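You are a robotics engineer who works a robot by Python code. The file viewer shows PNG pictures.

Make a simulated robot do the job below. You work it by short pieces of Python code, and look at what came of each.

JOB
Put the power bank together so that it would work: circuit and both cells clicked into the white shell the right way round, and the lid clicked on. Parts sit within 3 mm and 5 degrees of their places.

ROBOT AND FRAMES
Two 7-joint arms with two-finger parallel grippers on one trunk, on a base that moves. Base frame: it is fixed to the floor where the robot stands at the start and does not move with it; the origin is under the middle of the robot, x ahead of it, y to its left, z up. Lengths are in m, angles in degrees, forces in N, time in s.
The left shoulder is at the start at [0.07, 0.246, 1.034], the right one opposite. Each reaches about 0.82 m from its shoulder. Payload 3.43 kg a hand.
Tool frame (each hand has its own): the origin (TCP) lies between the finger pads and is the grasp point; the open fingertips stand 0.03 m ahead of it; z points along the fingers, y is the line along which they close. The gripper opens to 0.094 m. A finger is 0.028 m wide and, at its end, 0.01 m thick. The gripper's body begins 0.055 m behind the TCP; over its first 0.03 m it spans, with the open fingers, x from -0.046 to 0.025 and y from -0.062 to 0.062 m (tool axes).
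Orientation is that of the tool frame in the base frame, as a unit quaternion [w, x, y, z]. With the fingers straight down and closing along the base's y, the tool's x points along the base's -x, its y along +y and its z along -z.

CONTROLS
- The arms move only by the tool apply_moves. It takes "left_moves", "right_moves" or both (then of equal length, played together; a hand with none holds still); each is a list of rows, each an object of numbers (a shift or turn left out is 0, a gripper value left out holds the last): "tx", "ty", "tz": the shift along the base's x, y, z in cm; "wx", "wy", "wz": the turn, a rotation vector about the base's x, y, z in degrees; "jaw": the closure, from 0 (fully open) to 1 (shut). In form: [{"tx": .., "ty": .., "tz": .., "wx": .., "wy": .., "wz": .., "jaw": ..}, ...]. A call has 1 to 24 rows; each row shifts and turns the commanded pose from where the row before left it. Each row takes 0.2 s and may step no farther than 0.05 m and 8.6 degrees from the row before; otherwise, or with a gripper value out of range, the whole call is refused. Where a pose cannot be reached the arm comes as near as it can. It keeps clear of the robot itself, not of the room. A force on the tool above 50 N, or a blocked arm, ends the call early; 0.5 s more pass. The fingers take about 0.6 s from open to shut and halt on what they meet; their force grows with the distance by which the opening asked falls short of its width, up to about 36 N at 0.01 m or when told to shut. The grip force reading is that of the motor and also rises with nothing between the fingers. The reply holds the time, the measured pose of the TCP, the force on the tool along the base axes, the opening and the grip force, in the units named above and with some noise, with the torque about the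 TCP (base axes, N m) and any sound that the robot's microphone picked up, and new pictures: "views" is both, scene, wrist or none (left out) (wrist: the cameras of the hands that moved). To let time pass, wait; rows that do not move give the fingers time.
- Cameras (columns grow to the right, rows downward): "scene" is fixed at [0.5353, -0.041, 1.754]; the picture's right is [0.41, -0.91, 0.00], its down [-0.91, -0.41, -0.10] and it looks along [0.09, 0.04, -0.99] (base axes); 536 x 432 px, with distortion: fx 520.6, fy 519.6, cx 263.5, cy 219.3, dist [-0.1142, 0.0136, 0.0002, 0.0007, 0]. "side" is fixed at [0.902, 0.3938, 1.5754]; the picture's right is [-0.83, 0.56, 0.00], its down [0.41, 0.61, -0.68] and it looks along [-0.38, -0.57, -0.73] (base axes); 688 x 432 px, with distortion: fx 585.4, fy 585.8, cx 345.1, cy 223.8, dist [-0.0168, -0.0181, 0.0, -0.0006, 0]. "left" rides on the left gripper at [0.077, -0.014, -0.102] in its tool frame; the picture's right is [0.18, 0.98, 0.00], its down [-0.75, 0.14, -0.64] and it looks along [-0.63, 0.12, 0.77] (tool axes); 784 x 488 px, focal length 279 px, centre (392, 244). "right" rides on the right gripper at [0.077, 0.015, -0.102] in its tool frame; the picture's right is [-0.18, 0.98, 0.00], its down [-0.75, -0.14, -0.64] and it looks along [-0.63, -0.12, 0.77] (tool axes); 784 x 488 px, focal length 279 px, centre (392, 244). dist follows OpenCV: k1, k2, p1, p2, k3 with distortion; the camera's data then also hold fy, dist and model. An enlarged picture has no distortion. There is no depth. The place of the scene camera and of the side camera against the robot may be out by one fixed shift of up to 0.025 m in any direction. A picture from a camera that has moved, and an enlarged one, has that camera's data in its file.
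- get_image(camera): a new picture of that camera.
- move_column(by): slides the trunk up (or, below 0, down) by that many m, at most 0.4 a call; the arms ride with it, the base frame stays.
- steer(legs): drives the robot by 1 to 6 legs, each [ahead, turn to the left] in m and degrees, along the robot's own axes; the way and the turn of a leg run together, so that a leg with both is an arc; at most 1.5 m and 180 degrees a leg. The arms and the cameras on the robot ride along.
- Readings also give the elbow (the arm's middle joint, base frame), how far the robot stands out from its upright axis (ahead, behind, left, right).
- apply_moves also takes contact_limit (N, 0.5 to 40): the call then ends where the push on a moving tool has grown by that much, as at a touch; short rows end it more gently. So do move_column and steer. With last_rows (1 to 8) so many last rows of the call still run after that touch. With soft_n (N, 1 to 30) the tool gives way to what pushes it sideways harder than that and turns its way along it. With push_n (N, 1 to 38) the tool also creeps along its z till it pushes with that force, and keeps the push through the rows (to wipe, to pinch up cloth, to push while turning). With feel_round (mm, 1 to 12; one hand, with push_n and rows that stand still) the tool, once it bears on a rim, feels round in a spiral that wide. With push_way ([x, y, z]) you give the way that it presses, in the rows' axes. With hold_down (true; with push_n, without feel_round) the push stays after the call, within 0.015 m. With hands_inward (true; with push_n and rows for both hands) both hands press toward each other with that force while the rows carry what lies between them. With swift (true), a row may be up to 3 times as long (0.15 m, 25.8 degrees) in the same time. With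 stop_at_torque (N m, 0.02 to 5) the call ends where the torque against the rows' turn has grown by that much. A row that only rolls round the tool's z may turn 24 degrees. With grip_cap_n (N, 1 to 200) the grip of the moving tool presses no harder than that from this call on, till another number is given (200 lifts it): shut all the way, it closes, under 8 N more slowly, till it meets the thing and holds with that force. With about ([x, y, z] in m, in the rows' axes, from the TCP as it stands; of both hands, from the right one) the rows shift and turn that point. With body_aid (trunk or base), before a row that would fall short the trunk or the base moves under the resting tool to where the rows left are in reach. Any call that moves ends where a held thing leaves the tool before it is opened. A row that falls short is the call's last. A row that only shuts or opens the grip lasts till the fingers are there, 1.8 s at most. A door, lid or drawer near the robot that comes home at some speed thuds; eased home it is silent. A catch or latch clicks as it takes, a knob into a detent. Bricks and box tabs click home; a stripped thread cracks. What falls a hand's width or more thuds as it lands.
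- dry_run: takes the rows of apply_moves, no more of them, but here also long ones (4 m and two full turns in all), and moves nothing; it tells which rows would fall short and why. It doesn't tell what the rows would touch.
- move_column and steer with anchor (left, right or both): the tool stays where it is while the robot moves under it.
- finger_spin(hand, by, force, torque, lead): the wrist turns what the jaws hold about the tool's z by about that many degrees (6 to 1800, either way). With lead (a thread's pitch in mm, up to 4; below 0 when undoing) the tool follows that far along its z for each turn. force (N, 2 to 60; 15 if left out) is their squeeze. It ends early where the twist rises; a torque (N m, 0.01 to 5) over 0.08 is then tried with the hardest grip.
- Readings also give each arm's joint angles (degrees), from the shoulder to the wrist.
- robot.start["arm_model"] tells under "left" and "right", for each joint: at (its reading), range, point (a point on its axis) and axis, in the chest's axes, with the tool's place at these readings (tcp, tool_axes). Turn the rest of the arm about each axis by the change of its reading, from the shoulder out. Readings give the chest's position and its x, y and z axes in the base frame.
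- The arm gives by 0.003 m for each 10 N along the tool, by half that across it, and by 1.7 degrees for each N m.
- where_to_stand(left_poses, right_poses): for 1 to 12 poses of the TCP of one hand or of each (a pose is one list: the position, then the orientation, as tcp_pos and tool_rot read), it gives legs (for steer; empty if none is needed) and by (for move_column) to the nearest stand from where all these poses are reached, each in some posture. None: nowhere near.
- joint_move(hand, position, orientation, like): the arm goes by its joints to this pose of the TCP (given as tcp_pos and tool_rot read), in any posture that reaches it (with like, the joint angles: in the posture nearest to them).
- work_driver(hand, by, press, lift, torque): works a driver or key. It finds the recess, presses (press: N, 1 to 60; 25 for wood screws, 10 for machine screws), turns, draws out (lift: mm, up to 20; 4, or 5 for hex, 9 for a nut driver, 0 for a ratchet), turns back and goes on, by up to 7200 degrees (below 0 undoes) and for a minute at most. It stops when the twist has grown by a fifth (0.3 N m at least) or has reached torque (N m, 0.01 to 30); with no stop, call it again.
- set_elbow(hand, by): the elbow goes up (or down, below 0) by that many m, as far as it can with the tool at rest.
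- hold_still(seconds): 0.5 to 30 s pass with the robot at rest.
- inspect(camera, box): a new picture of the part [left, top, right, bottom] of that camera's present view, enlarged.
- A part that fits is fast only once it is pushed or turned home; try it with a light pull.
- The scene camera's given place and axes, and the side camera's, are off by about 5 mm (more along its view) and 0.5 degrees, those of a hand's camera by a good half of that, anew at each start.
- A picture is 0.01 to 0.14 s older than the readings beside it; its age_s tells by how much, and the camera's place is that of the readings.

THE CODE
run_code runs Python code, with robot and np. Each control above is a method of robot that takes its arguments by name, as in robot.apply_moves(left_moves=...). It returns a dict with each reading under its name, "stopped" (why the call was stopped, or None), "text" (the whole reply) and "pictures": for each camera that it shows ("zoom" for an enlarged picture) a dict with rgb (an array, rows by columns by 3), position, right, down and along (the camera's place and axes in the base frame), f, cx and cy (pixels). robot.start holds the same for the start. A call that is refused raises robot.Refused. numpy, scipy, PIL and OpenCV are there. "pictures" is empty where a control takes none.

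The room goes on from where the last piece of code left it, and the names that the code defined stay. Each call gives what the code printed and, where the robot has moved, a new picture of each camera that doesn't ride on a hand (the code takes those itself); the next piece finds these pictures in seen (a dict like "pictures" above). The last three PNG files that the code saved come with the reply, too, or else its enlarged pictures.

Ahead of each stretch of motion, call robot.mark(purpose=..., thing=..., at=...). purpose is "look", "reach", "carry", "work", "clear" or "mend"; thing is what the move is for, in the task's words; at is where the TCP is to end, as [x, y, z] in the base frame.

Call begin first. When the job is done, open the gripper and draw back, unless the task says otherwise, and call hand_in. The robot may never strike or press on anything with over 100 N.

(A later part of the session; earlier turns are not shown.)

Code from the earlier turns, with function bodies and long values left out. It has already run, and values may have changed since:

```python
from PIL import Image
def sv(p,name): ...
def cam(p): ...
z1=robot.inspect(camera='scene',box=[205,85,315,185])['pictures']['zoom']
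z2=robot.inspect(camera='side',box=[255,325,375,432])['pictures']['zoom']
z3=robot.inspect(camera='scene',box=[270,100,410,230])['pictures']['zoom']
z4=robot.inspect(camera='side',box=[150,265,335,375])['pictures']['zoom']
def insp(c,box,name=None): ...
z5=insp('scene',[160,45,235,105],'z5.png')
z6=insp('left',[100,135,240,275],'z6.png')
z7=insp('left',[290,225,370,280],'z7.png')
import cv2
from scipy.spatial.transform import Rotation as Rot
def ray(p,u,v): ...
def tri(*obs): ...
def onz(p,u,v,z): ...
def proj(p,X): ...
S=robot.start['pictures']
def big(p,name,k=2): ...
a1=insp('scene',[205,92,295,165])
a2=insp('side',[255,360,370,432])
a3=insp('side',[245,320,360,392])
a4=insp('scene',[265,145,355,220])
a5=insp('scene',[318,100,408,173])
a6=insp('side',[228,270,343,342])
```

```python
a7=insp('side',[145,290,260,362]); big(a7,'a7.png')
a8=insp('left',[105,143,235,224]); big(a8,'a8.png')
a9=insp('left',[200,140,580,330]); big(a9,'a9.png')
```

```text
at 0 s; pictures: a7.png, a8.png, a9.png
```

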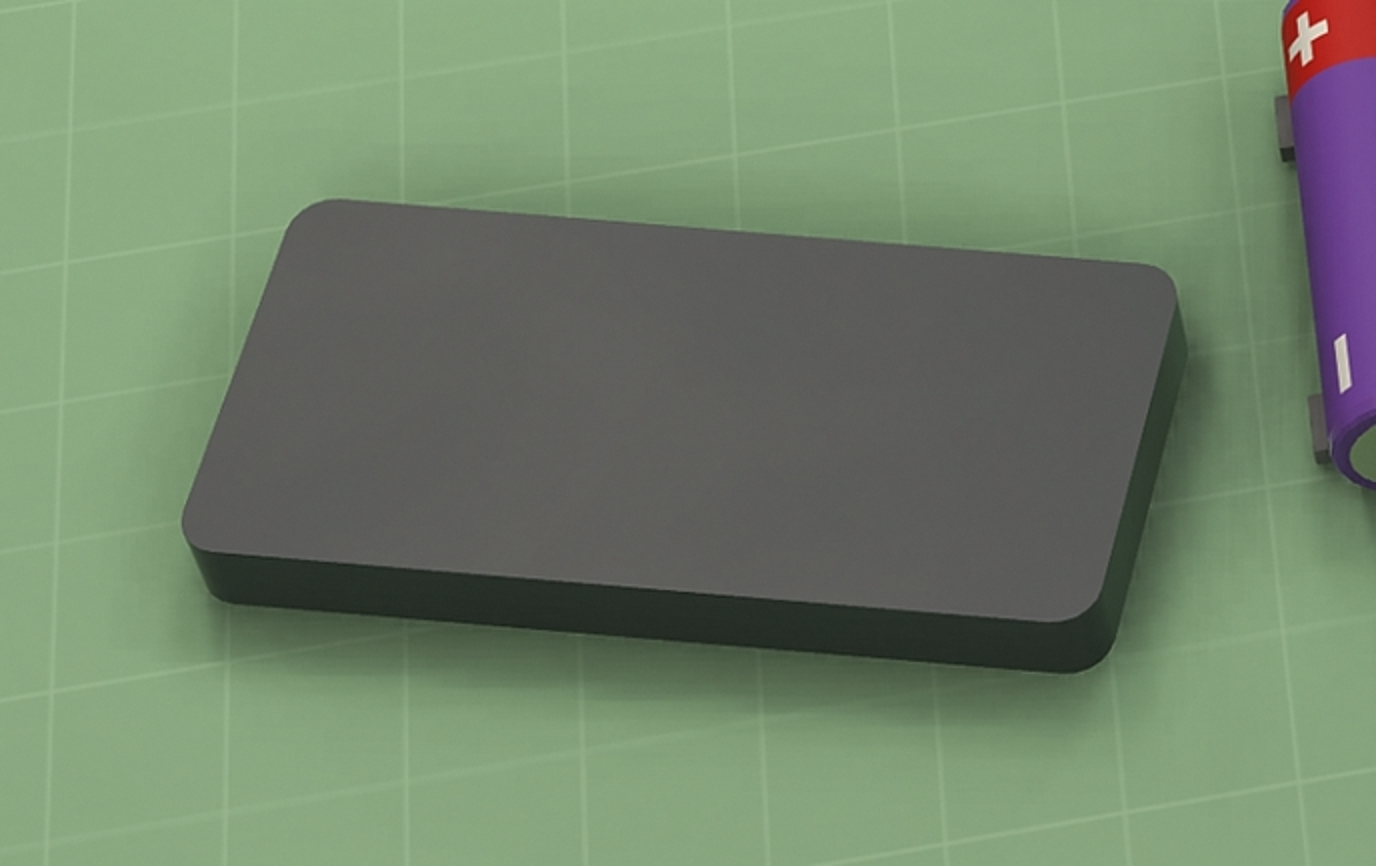

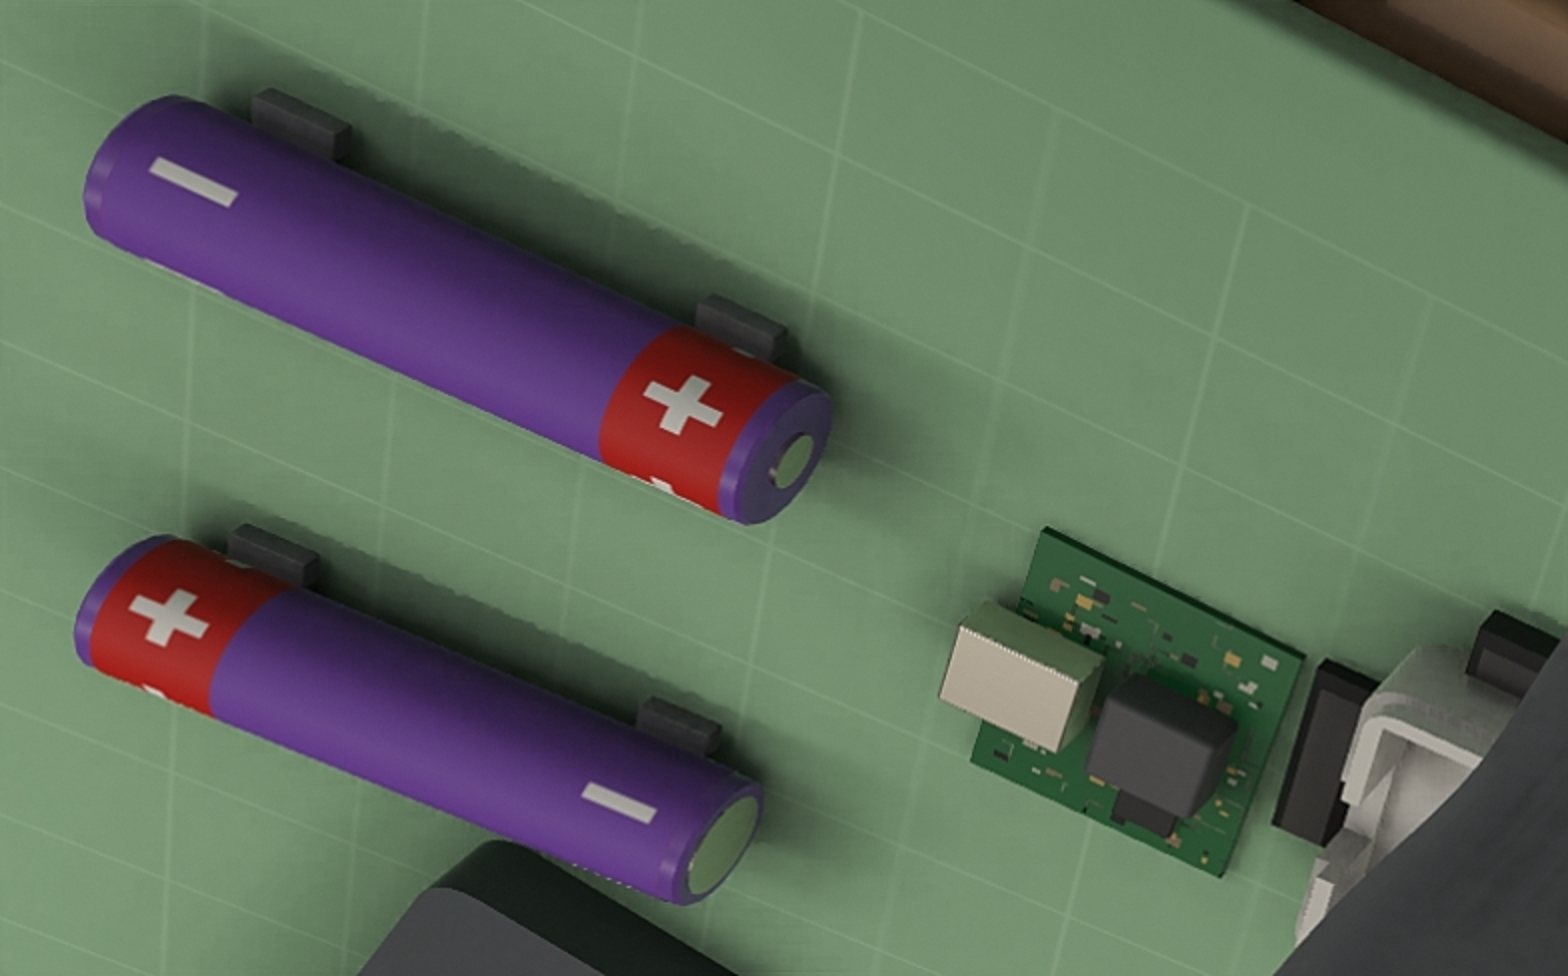

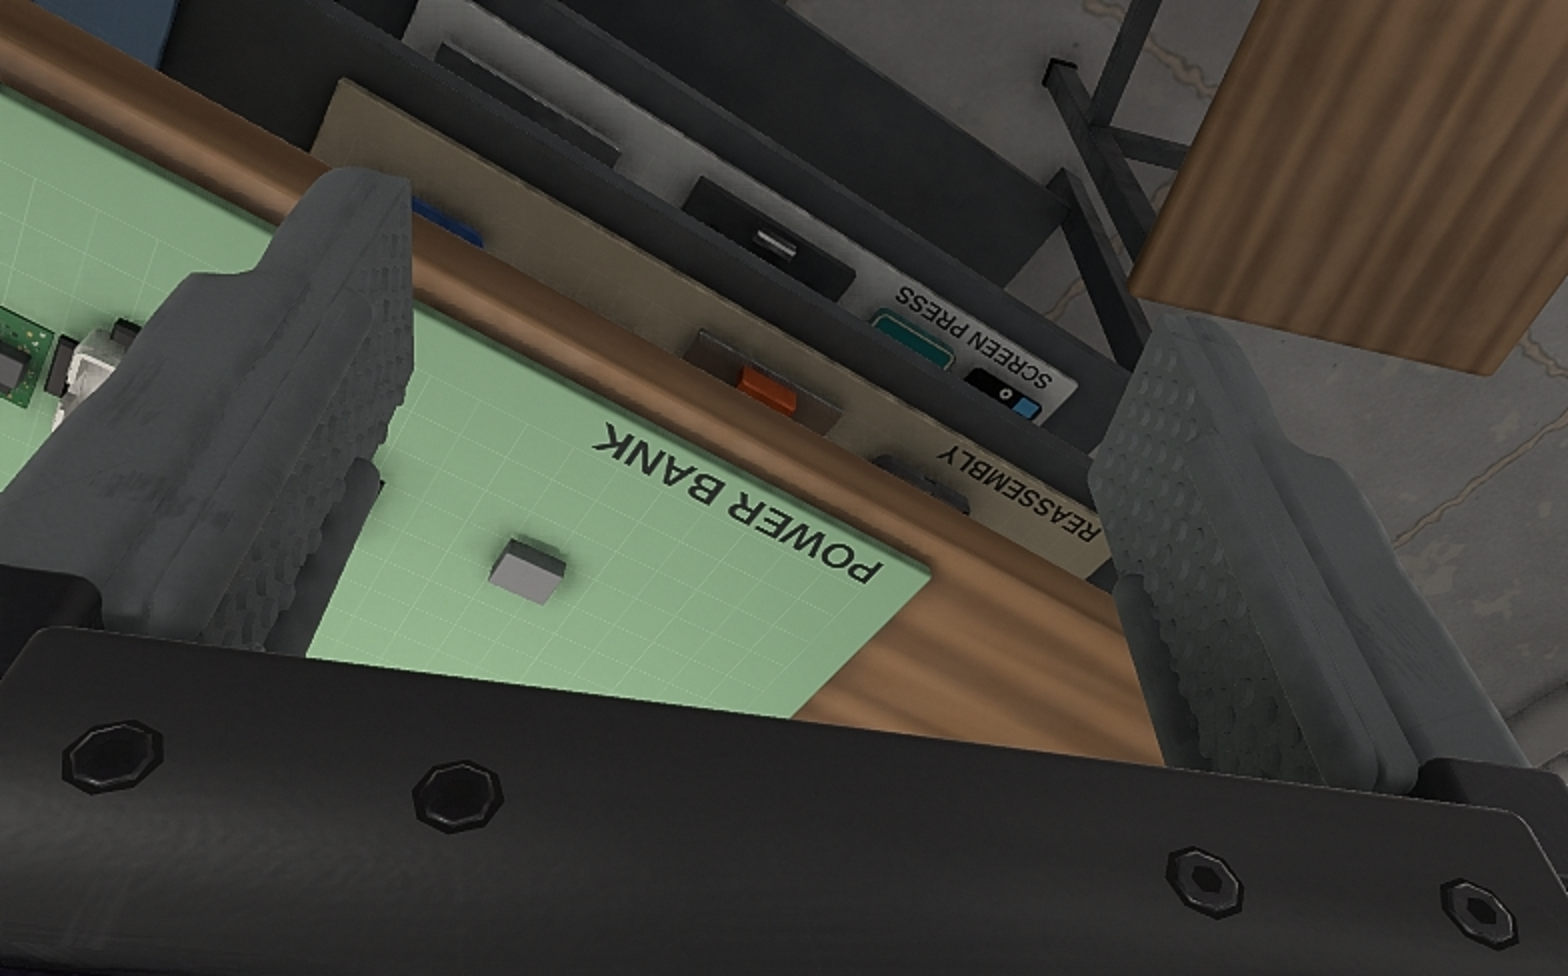

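```python
from scipy.optimize import least_squares
for p in (a1,a4,a5,z1,z3,z5,S['scene']): p['id']='scene'
for p in (a2,a3,a6,a7,z2,z4,S['side']): p['id']='side'
for p in (a8,a9,z6,z7,S['left']): p['id']='left'
S['right']['id']='right'
def h(p,u,v): return (p,u/2,v/2)
OBS={
'B1':[h(a4,269,23),h(a3,467,486),h(a8,1221,878)],
'B2':[h(a4,405,178),h(a3,446,252),h(a8,971,762)],
'B3':[h(a4,191,355),h(a3,802,207),h(a8,1043,533)],
'B4':[h(a4,58,200),h(a3,832,437),h(a8,1303,660)],
'P1':[h(a4,285,177),h(a3,574,285),h(a8,1058,752)],
'P2':[h(a4,346,245),h(a3,564,184),h(a8,940,696)],
'P3':[h(a4,281,301),h(a3,673,170),h(a8,961,625)],
'P4':[h(a4,220,234),h(a3,685,271),h(a8,1079,682)],
'Apn':[h(a4,308,531),h(a6,1017,499),h(a8,683,405)],
'Apf':[h(a4,373,469),h(a6,912,514)],
'Amn':[h(a4,535,772),h(a6,956,181),h(a8,194,182)],
'Amf':[h(a4,601,710),h(a6,850,196)],
'Bpn':[h(a4,866,466),h(a6,418,262),h(a8,169,618)],
'Bpf':[h(a4,932,404),h(a6,314,278)],
'Bmn':[h(a4,638,229),h(a6,463,588),h(a8,619,803)],
'Bmf':[h(a4,703,167),h(a6,350,604)],
'Aend':[h(a6,976,600),h(a8,795,461)],
'Bend':[h(a6,418,690),h(a8,724,846)],
'S1':[h(a1,860,580),h(a3,541,540)],
'S2':[h(a1,647,777),h(a3,917,472),h(a8,1386,729)],
'S3':[h(a1,713,427),h(a2,461,314)],
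'S4':[h(a1,502,623),h(a2,846,244)],
'S5':[h(a1,702,415),h(a2,464,332)],
'S6':[h(a1,489,610),h(a2,850,262)],
'S7':[h(a1,173,277),h(a2,966,855)],
'Nf':[h(a1,791,648),h(a3,665,517)],
'Nn':[h(a1,720,713),h(a3,792,494)],
'plf':[h(a1,599,428),h(a2,576,470)],
'pln':[h(a1,487,531),h(a2,782,432)],
'K1':[(z5,244,171),(z7,407,342)],
'K2':[(z5,315,245),(z7,288,290)],
'K3':[(z5,256,299),(z7,329,227)],
'K4':[(z5,185,225),(z7,449,281)],
'M1':[(S['scene'],321,288),(S['side'],343,234),(S['left'],20,47),(S['right'],446,225)],
'M2':[(S['scene'],103,55),h(a9,931,574),(S['right'],773,281)],
'M3':[(S['scene'],459,156),(S['side'],133,263),(S['left'],50,242)],
}
ids=['scene','side','left','right']
def corr(p,c):
    R=Rot.from_rotvec(c[3:]).as_matrix()
    q=dict(p);q['position']=p['position']+c[:3]
    for k in('right','down','along'): q[k]=R@p[k]
    return q
names=list(OBS)
def cc(x):
    C={k:x[3+6*i:9+6*i].copy() for i,k in enumerate(ids)}
    C['scene'][:3]+=x[:3];C['side'][:3]+=x[:3]
    return C
def res(x):
    C=cc(x);P=dict(zip(names,x[27:].reshape(-1,3)))
    r=list(x[:3]/0.015)
    for i,k in enumerate(ids):
        s=1 if i<2 else .6
        r+=list(x[3+6*i:6+6*i]/(.003*s))+list(x[6+6*i:9+6*i]/(np.radians(.3)*s))
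    for n in names:
        for p,u,v in OBS[n]:
            o,d=ray(corr(p,C[p['id']]),u,v);w=P[n]-o
            r+=list(np.cross(d,w/np.linalg.norm(w))*p['f']/0.8)
    for g in (['B1','B2','B3','B4'],['S1','S2','S3','S4','S5','S6','S7'],['M1','M2','M3'],['Apn','Bpn','Amn','Bmn']):
        z=np.array([P[n][2] for n in g]);r+=list((z-z.mean())/.0003)
    return np.array(r)
x0=np.r_[np.zeros(27),np.concatenate([tri(*OBS[n])[0] for n in names])]
so=least_squares(res,x0,x_scale=0.001)
C0=cc(so.x);P0=dict(zip(names,so.x[27:].reshape(-1,3)))
print(so.cost,len(so.fun),C0)
P0['S8']=onz(corr(a1,C0['scene']),386/2,83/2,P0['S7'][2])
ax=(P0['S7']+P0['S8']-P0['S1']-P0['S2']);ax[2]=0;ax/=np.linalg.norm(ax);ay=np.array([ax[1],-ax[0],0])
org=(P0['S7']+P0['S8']+P0['S1']+P0['S2'])/4
print(org,np.degrees(np.arctan2(ax[1],ax[0])))
for n,X in P0.items(): print(n,X,np.round(1000*np.array([(X-org)@ax,(X-org)@ay,X[2]-org[2]]),1))
```

```text
15.307446897050102 312 {'scene': array([-0.0152, -0.0078, -0.0099,  0.0007,  0.0041, -0.0035]), 'side': array([-0.0151, -0.0089, -0.0035, -0.0038,  0.0021, -0.0034]), 'left': array([ 0.0005,  0.001 , -0.0004,  0.002 ,  0.0005,  0.0047]), 'right': array([-0.0003, -0.0009,  0.0005,  0.0016, -0.0011, -0.0017])}
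[0.7277 0.0751 0.8891] 67.22956725153914
B1 [0.7278 0.0031 0.8752] [-66.4  28.  -13.8]
B2 [ 0.7147 -0.0246  0.8752] [-97.   26.6 -13.8]
B3 [ 0.6776 -0.0066  0.8753] [-94.8 -14.6 -13.7]
B4 [0.6907 0.0208 0.8752] [-64.4 -13.1 -13.8]
P1 [ 0.7063 -0.0089  0.8815] [-85.7  12.7  -7.6]
P2 [ 0.7005 -0.0211  0.8814] [-99.3  12.1  -7.6]
P3 [ 0.6891 -0.0158  0.8814] [-98.8  -0.5  -7.7]
P4 [ 0.6948 -0.0035  0.8813] [-85.3   0.1  -7.7]
Apn [ 0.6585 -0.0334  0.8893] [-126.9  -21.9    0.3]
Apf [ 0.6702 -0.0381  0.8903] [-126.7   -9.2    1.2]
Amn [ 0.6398 -0.0773  0.8893] [-174.6  -22.1    0.2]
Amf [ 0.6519 -0.0824  0.8896] [-174.6   -9.     0.6]
Bpn [ 0.7002 -0.1032  0.8894] [-175.1   43.6    0.3]
Bpf [ 0.712  -0.1079  0.89  ] [-174.9   56.4    0.9]
Bmn [ 0.7184 -0.059   0.8894] [-127.3   43.3    0.3]
Bmf [ 0.7306 -0.0639  0.8901] [-127.1   56.4    1. ]
Aend [ 0.6679 -0.0279  0.883 ] [-118.1  -15.3   -6.1]
Bend [ 0.7281 -0.0535  0.8832] [-118.5   50.1   -5.9]
S1 [0.7277 0.021  0.889 ] [-49.9  20.9  -0.1]
S2 [0.6891 0.0371 0.889 ] [-50.  -20.9  -0. ]
S3 [0.7395 0.0494 0.8889] [-19.2  20.8  -0.1]
S4 [0.701  0.0654 0.8888] [-19.3 -20.8  -0.3]
S5 [0.7404 0.0515 0.8891] [-16.9  20.8   0. ]
S6 [0.7019 0.0676 0.889 ] [-16.9 -20.9  -0. ]
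S7 [0.7277 0.1292 0.8891] [ 49.9 -20.9   0. ]
Nf [0.7148 0.0259 0.8884] [-50.4   7.1  -0.7]
Nn [0.7019 0.0314 0.8886] [-50.4  -6.9  -0.5]
plf [0.7358 0.0658 0.8764] [ -5.4  11.1 -12.6]
pln [0.7153 0.0744 0.8763] [ -5.5 -11.2 -12.8]
K1 [0.7876 0.206  0.8844] [143.8   4.5  -4.7]
K2 [0.7776 0.1821 0.8843] [117.9   4.6  -4.7]
K3 [0.7592 0.1896 0.8843] [117.7 -15.3  -4.7]
K4 [0.7691 0.2134 0.8845] [143.5 -15.4  -4.5]
M1 [ 0.5325 -0.1453  0.8732] [-278.8  -94.7  -15.9]
M2 [0.748  0.3704 0.8731] [280.1 -95.6 -16. ]
M3 [ 0.8367 -0.2753  0.8732] [-280.9  236.   -15.9]
S8 [0.7665 0.1132 0.8891] [50.1 20.9  0. ]
at 0 s; pictures: none, as the robot has not moved
```

```python
f1=insp('side',[350,45,475,125]); big(f1,'f1.png')
f2=insp('side',[535,205,688,370]); big(f2,'f2.png')
f3=insp('left',[420,180,560,310]); big(f3,'f3.png')
```

```text
at 0 s; pictures: f1.png, f2.png, f3.png
```

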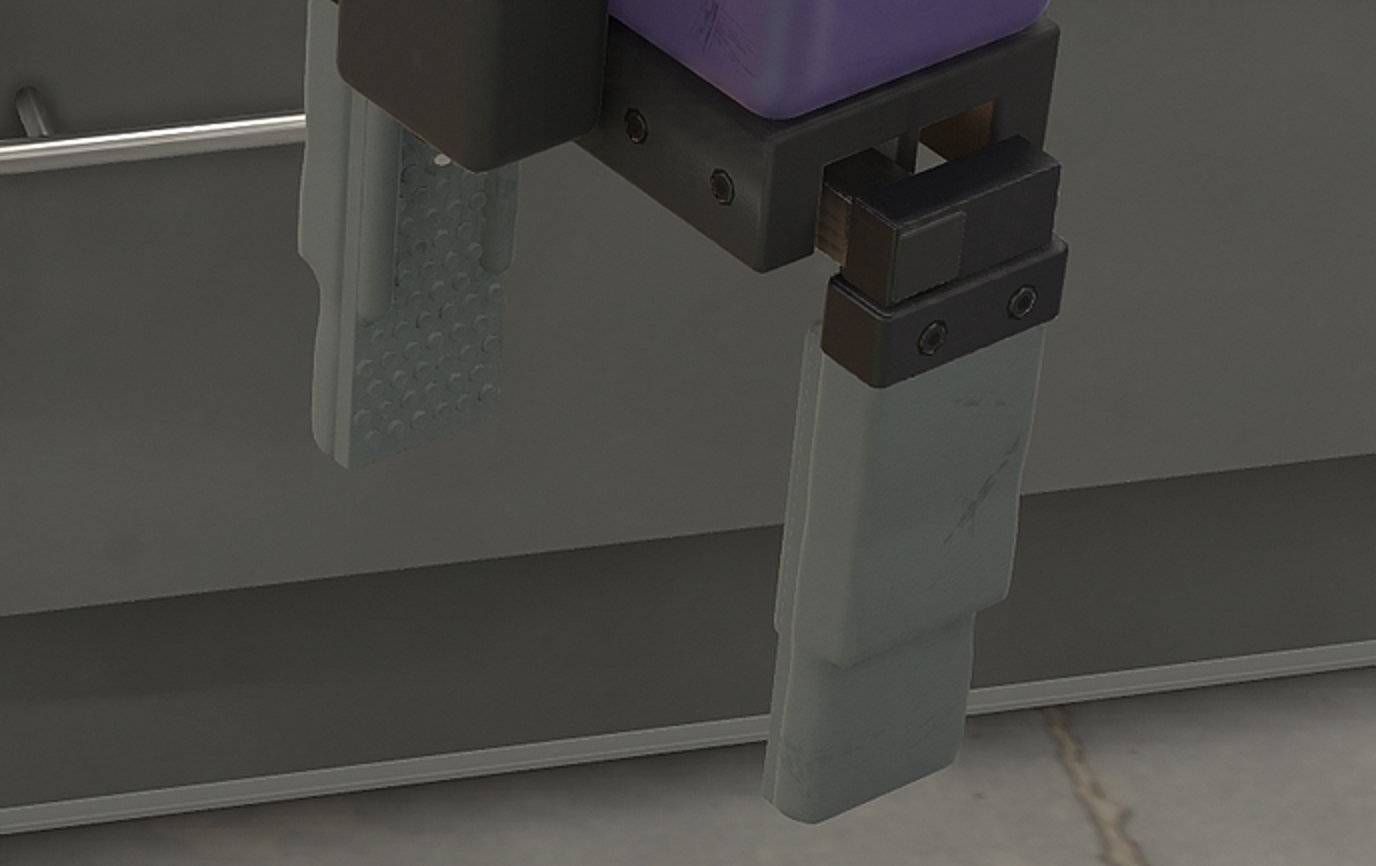

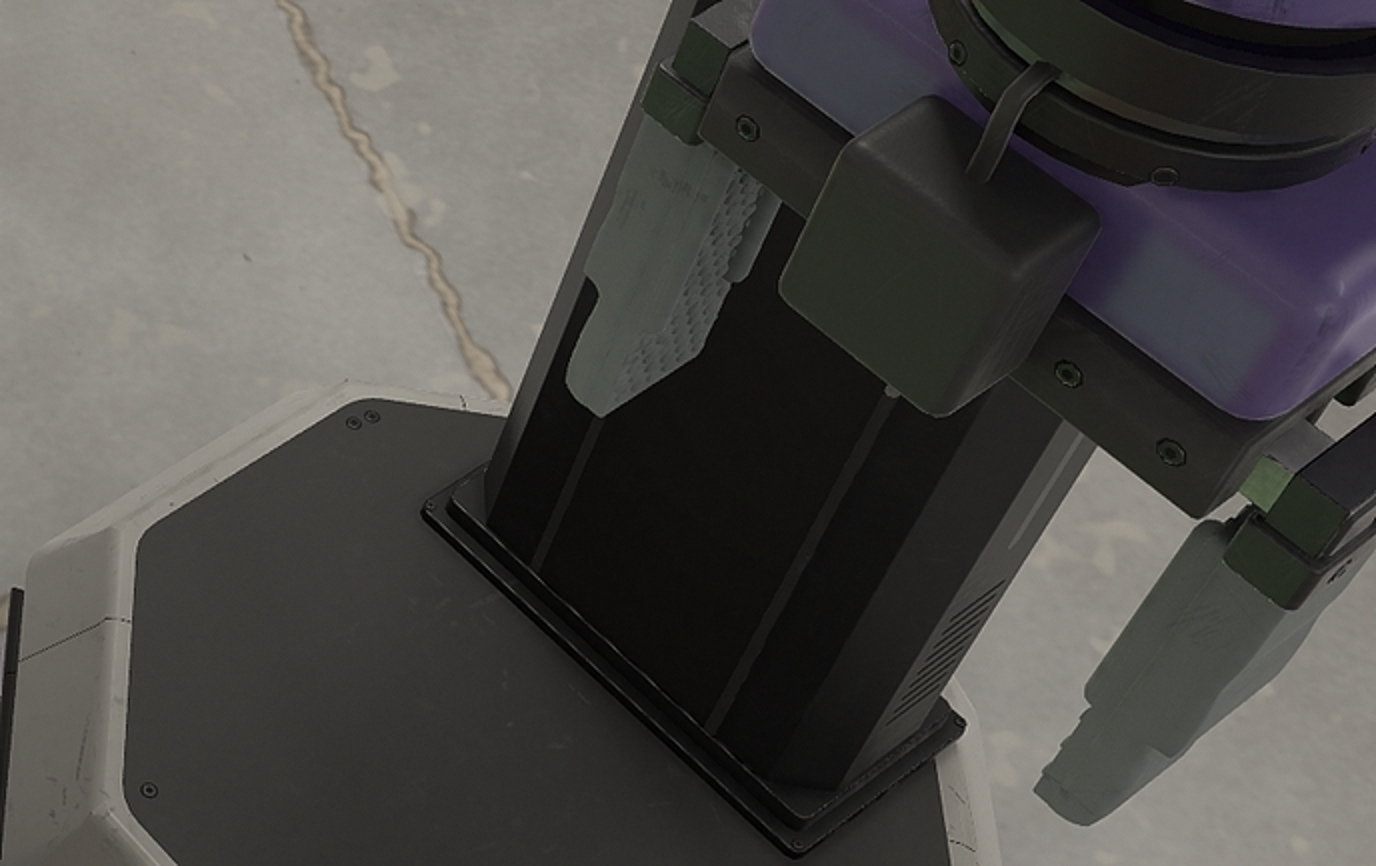

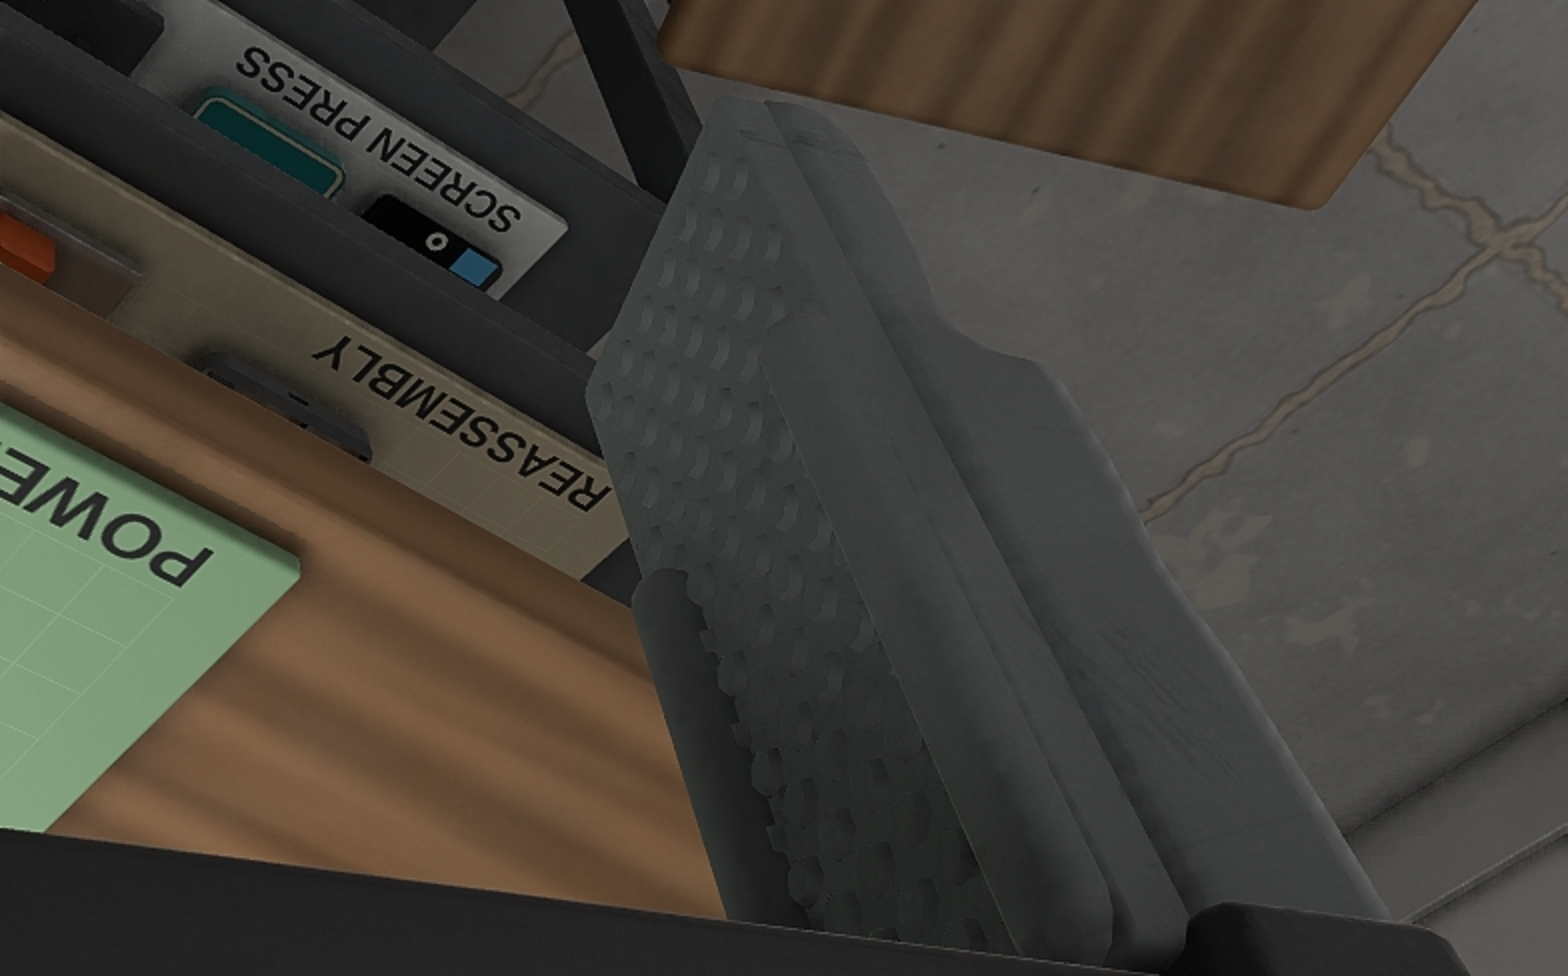

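```python
def Rpsi(psi): return Rot.from_euler('z',psi,degrees=True)*Rot.from_quat([0,1,0,0])
def q_(R): x,y,z,w=R.as_quat(); return [w,x,y,z]
def R_(q): return Rot.from_quat([q[1],q[2],q[3],q[0]])
c5=corr(a5,C0['scene']);c7=corr(a7,C0['side'])
for z in (0.883,0.885):
    print(z,[onz(c5,u/2,v/2,z)[:2] for u,v in [(108,433),(769,117),(924,418),(262,738)]])
    print(z,[onz(c7,u/2,v/2,z)[:2] for u,v in [(1093,623),(171,547),(300,195),(1183,266)]])
poses=[[0.703,-0.002,0.907,64.4],[0.714,0.043,0.91,67.2],[0.655,-0.058,0.91,67.2],[0.655,-0.058,0.91,-112.8],[0.715,-0.083,0.91,67.2],[0.745,0.086,0.92,-112.8],[0.745,0.086,0.92,67.2],[0.797,-0.104,0.906,-40],[0.797,-0.104,0.96,-40]]
print(robot.where_to_stand(left_poses=[p[:3]+q_(Rpsi(p[3])) for p in poses])['text'])
AM=robot.start['arm_model']['left']
def fk(q):
    R=np.eye(3);t=np.zeros(3);pts=[]
    for i in range(7):
        p=np.array(AM['point'][i]);a=np.array(AM['axis'][i]);a=a/np.linalg.norm(a)
        pts.append(R@p+t)
        Ri=Rot.from_rotvec(a*np.radians(q[i]-AM['at'][i])).as_matrix()
        t=R@(p-Ri@p)+t;R=R@Ri
    return R@np.array(AM['tcp'])+t,R@np.array(AM['tool_axes']).T,pts
lo,hi=np.array(AM['range']).T
def ik(p,R,q0):
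    def f(q):
        P,RR,_=fk(q);return np.r_[(P-p)*1000,np.degrees(Rot.from_matrix(RR@R.T).as_rotvec())*3,(q-q0)*0.02]
    s=least_squares(f,np.clip(q0,lo+1,hi-1),bounds=(lo,hi));return s.x,np.linalg.norm(s.fun[:6])
for L,th in [(0.13,-23),(0.13,-32),(0.16,-23)]:
    t=np.radians(th);b=np.array([L*np.sin(t)/t,L*(1-np.cos(t))/t,1.0336]);Rb=Rot.from_euler('z',t).as_matrix()
    print(L,th,b);q=np.array(AM['at'])
    for p in poses:
        q,e=ik(Rb.T@(np.array(p[:3])-b),Rb.T@Rpsi(p[3]).as_matrix(),np.array(AM['at']));print(p,np.round(q),round(e,1),Rb@fk(q)[2][3]+b)
cs=corr(S['scene'],C0['scene']);cd=corr(S['side'],C0['side'])
print(tri((cs,182,329),(cd,440,381)),tri((cs,246,353),(cd,446,304)),tri((cs,88,72),(corr(S['left'],C0['left']),475,189)))
```

```text
0.883 [array([ 0.7711, -0.0515]), array([ 0.8541, -0.1209]), array([ 0.8219, -0.1591]), array([ 0.7389, -0.0899])]
0.883 [array([ 0.7693, -0.0533]), array([ 0.8525, -0.1219]), array([ 0.8211, -0.1599]), array([ 0.7381, -0.0914])]
0.885 [array([ 0.7706, -0.0515]), array([ 0.8534, -0.1208]), array([ 0.8212, -0.1588]), array([ 0.7384, -0.0898])]
0.885 [array([ 0.7696, -0.0521]), array([ 0.8526, -0.1204]), array([ 0.8213, -0.1584]), array([ 0.7386, -0.09  ])]
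legs: [[0.0, -33.7], [0.2704, 0.0], [0.0, 18.7]]
by: 0.0
0.13 -23 [ 0.1265 -0.0257  1.0336]
[0.703, -0.002, 0.907, 64.4] [151.  -8.  -6.  98.  29. -63.  96.] 0.0 [0.4261 0.0761 1.2701]
[0.714, 0.043, 0.91, 67.2] [152.  -4. -10.  99.  27. -63.  94.] 0.0 [0.4318 0.0961 1.274 ]
[0.655, -0.058, 0.91, 67.2] [155. -16.   0. 102.  35. -63. 104.] 0.0 [0.3876 0.0453 1.2748]
[0.655, -0.058, 0.91, -112.8] [139.  31.  40. 102. -29. -79. -23.] 0.0 [0.5111 0.2236 1.2128]
[0.715, -0.083, 0.91, 67.2] [144. -12.  -1.  84.  31. -70. 110.] 0.0 [0.4396 0.0433 1.2447]
[0.745, 0.086, 0.92, -112.8] [143.  48.  30.  93. -31. -89. -40.] 0.0 [0.5006 0.3046 1.1821]
[0.745, 0.086, 0.92, 67.2] [150.   2. -14.  93.  24. -67.  92.] 0.0 [0.4516 0.1242 1.2687]
[0.797, -0.104, 0.906, -40] [123.   4.  20.  54.   5. -86.  22.] 0.0 [0.5286 0.0839 1.1692]
[0.797, -0.104, 0.96, -40] [126.   4.  21.  49.  10. -95.  25.] 0.0 [0.521  0.0845 1.1822]
0.13 -32 [ 0.1233 -0.0354  1.0336]
[0.703, -0.002, 0.907, 64.4] [156.  -3. -16. 107.  28. -59.  91.] 0.0 [0.4314 0.0535 1.2864]
[0.714, 0.043, 0.91, 67.2] [157.   0. -22. 108.  27. -59.  88.] 0.0 [0.438  0.0728 1.2888]
[0.655, -0.058, 0.91, 67.2] [160. -12.  -9. 112.  34. -59.  98.] 0.0 [0.3908 0.0236 1.2905]
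[0.655, -0.058, 0.91, -112.8] [149.  47.  31. 112. -34. -83. -17.] 0.0 [0.5298 0.237  1.2001]
[0.715, -0.083, 0.91, 67.2] [149.  -7. -10.  96.  31. -65. 104.] 0.0 [0.4425 0.02   1.267 ]
[0.745, 0.086, 0.92, -112.8] [ 160.   67.   18.  102.  -38. -100.  -32.] 0.0 [0.5095 0.3235 1.1395]
[0.745, 0.086, 0.92, 67.2] [156.   7. -26. 102.  23. -63.  87.] 0.0 [0.458  0.1008 1.2836]
[0.797, -0.104, 0.906, -40] [133.  18.  15.  71.  -3. -79.  22.] 0.0 [0.5449 0.0898 1.2036]
[0.797, -0.104, 0.96, -40] [137.  18.  15.  67.   1. -88.  25.] 0.0 [0.5341 0.0934 1.2182]
0.16 -23 [ 0.1557 -0.0317  1.0336]
[0.703, -0.002, 0.907, 64.4] [156. -10.  -5. 105.  31. -60.  94.] 0.0 [0.4316 0.0684 1.2818]
[0.714, 0.043, 0.91, 67.2] [156.  -6. -10. 107.  29. -60.  91.] 0.0 [0.4379 0.0877 1.2858]
[0.655, -0.058, 0.91, 67.2] [161. -18.   2. 109.  37. -61. 102.] 0.0 [0.3917 0.0397 1.284 ]
[0.655, -0.058, 0.91, -112.8] [142.  33.  40. 109. -31. -79. -19.] 0.0 [0.533  0.232  1.2171]
[0.715, -0.083, 0.91, 67.2] [149. -14.  -0.  92.  33. -67. 108.] 0.0 [0.4441 0.0354 1.2593]
[0.745, 0.086, 0.92, -112.8] [147.  52.  29. 101. -34. -90. -36.] 0.0 [0.5161 0.3217 1.1791]
[0.745, 0.086, 0.92, 67.2] [154.  -0. -15. 101.  25. -63.  89.] 0.0 [0.4583 0.1153 1.2823]
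[0.797, -0.104, 0.906, -40] [130.   6.  21.  66.   1. -80.  23.] 0.0 [0.5457 0.0943 1.1972]
[0.797, -0.104, 0.96, -40] [133.   6.  21.  63.   6. -89.  25.] 0.0 [0.5355 0.0972 1.2118]
(array([0.3615, 0.0429, 0.511 ]), [54.0, 54.0]) (array([ 0.3352, -0.08  ,  0.6005]), [7.3, 7.3]) (array([0.8014, 0.5863, 0.4567]), [0.6, 0.6])
at 0 s; pictures: scene, side
```

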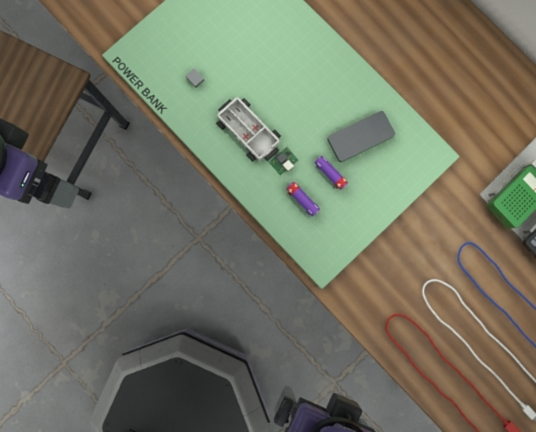

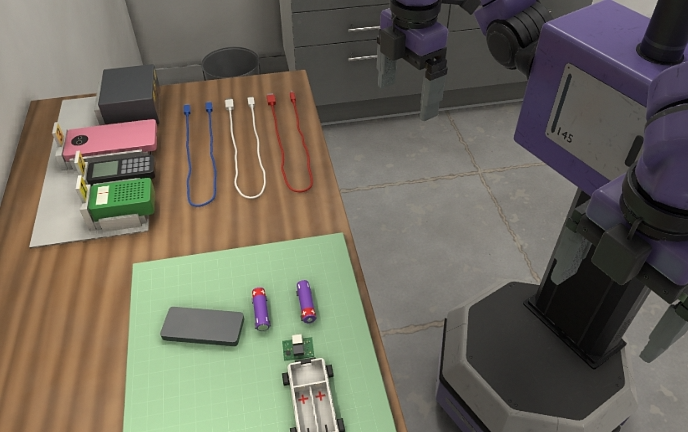

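```python
robot.mark(purpose='reach',thing='circuit',at=[0.703,-0.002,0.908])
r=robot.steer(legs=[[0.16,-23]])
print(r['text'])
p=robot.get_image(camera='left');print(p.keys(),p['text']);big(p['pictures']['left'],'l.png')
```

```text
time: 2.3
left_tcp_pos: [0.7223, 0.0108, 1.1437]
left_tool_rot: [0.0, 0.202, 0.979, 0.001]
left_force: [-0.1, 0.2, 0.0]
left_wrist_torque: [-0.01, 0.04, 0.0]
left_finger_gap: 0.094
left_grip_force: 0.1
left_joint angles: [164.3, 15.5, 15.6, 76.7, 17.7, -111.7, 47.4]
left_elbow: [0.4408, 0.1884, 1.2971]
right_tcp_pos: [0.4315, -0.3562, 1.0753]
right_tool_rot: [0.001, 0.2, 0.98, 0.0]
right_force: [-0.6, -0.5, 0.4]
right_wrist_torque: [0.01, -0.03, -0.02]
right_finger_gap: 0.0939
right_grip_force: 0.0
right_joint angles: [169.4, 40.5, 41.0, 114.3, -3.9, -105.2, 79.4]
right_elbow: [0.1156, -0.4736, 1.2607]
trunk travel left (down, up): [-0.614, 0.226]
robot x, y, heading: [0.1593, -0.0302, -23.2]
stands out: [0.562, 0.272, 0.382, 0.497]
chest position: [0.157, -0.0319, 1.0336]
chest axes: [[0.9191, -0.3939, 0.0004], [0.3939, 0.9191, -0.0003], [-0.0002, 0.0004, 1.0]]
dict_keys(['stopped', 'text', 'taken', 'pictures']) taken
at 2 s; pictures: scene, side, l.png
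```

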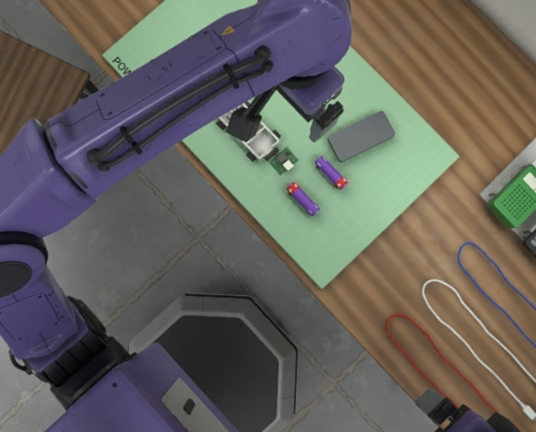

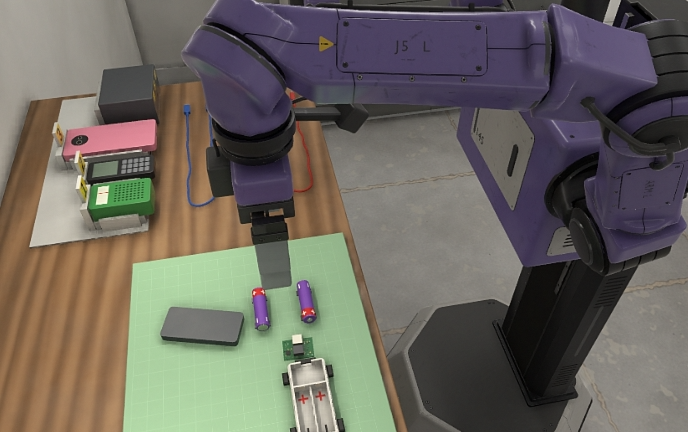

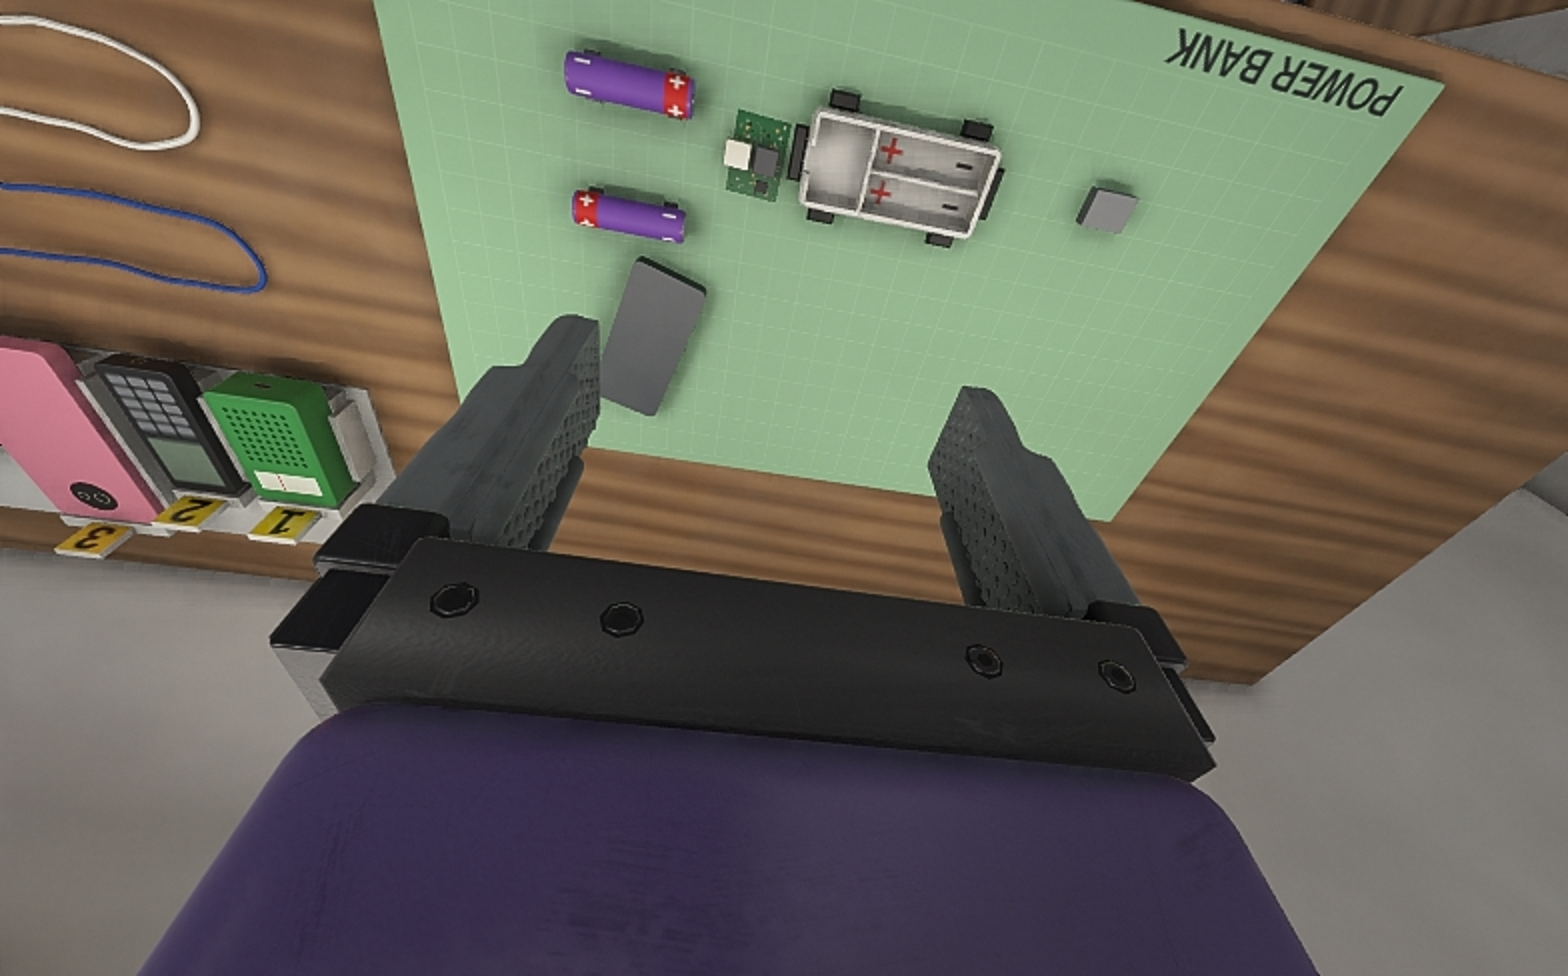

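```python
r1=r
L1=p['pictures']['left']
b1=insp('left',[350,35,510,135]); big(b1,'b1.png')
b2=insp('left',[265,20,425,130]); big(b2,'b2.png')
b3=insp('side',[205,220,330,299]); big(b3,'b3.png')
for q in (L1,b1,b2): print(cam(q))
print(r['left_tcp_pos'],r['left_tool_rot'],repr(b1['position'][0]))
```

```text
{'position': array([0.6453, 0.0274, 1.2466]), 'right': array([0.2173, 0.9761, 0.0014]), 'down': array([ 0.7482, -0.1675,  0.6419]), 'along': array([ 0.6269, -0.1384, -0.7667]), 'f': 278.7, 'cx': 392.0, 'cy': 244.0, 'age_s': 0.093}
{'position': array([0.6453, 0.0274, 1.2466]), 'right': array([0.2173, 0.9761, 0.0014]), 'down': array([ 0.7482, -0.1675,  0.6419]), 'along': array([ 0.6269, -0.1384, -0.7667]), 'f': 1359.9, 'cx': 206.6, 'cy': 1019.9, 'age_s': 0.093}
{'position': array([0.6453, 0.0274, 1.2466]), 'right': array([0.2173, 0.9761, 0.0014]), 'down': array([ 0.7482, -0.1675,  0.6419]), 'along': array([ 0.6269, -0.1384, -0.7667]), 'f': 1236.3, 'cx': 600.5, 'cy': 993.7, 'age_s': 0.093}
[0.7223, 0.0108, 1.1437] [0.0, 0.202, 0.979, 0.001] np.float64(0.6453)
at 2 s; pictures: b1.png, b2.png, b3.png
```

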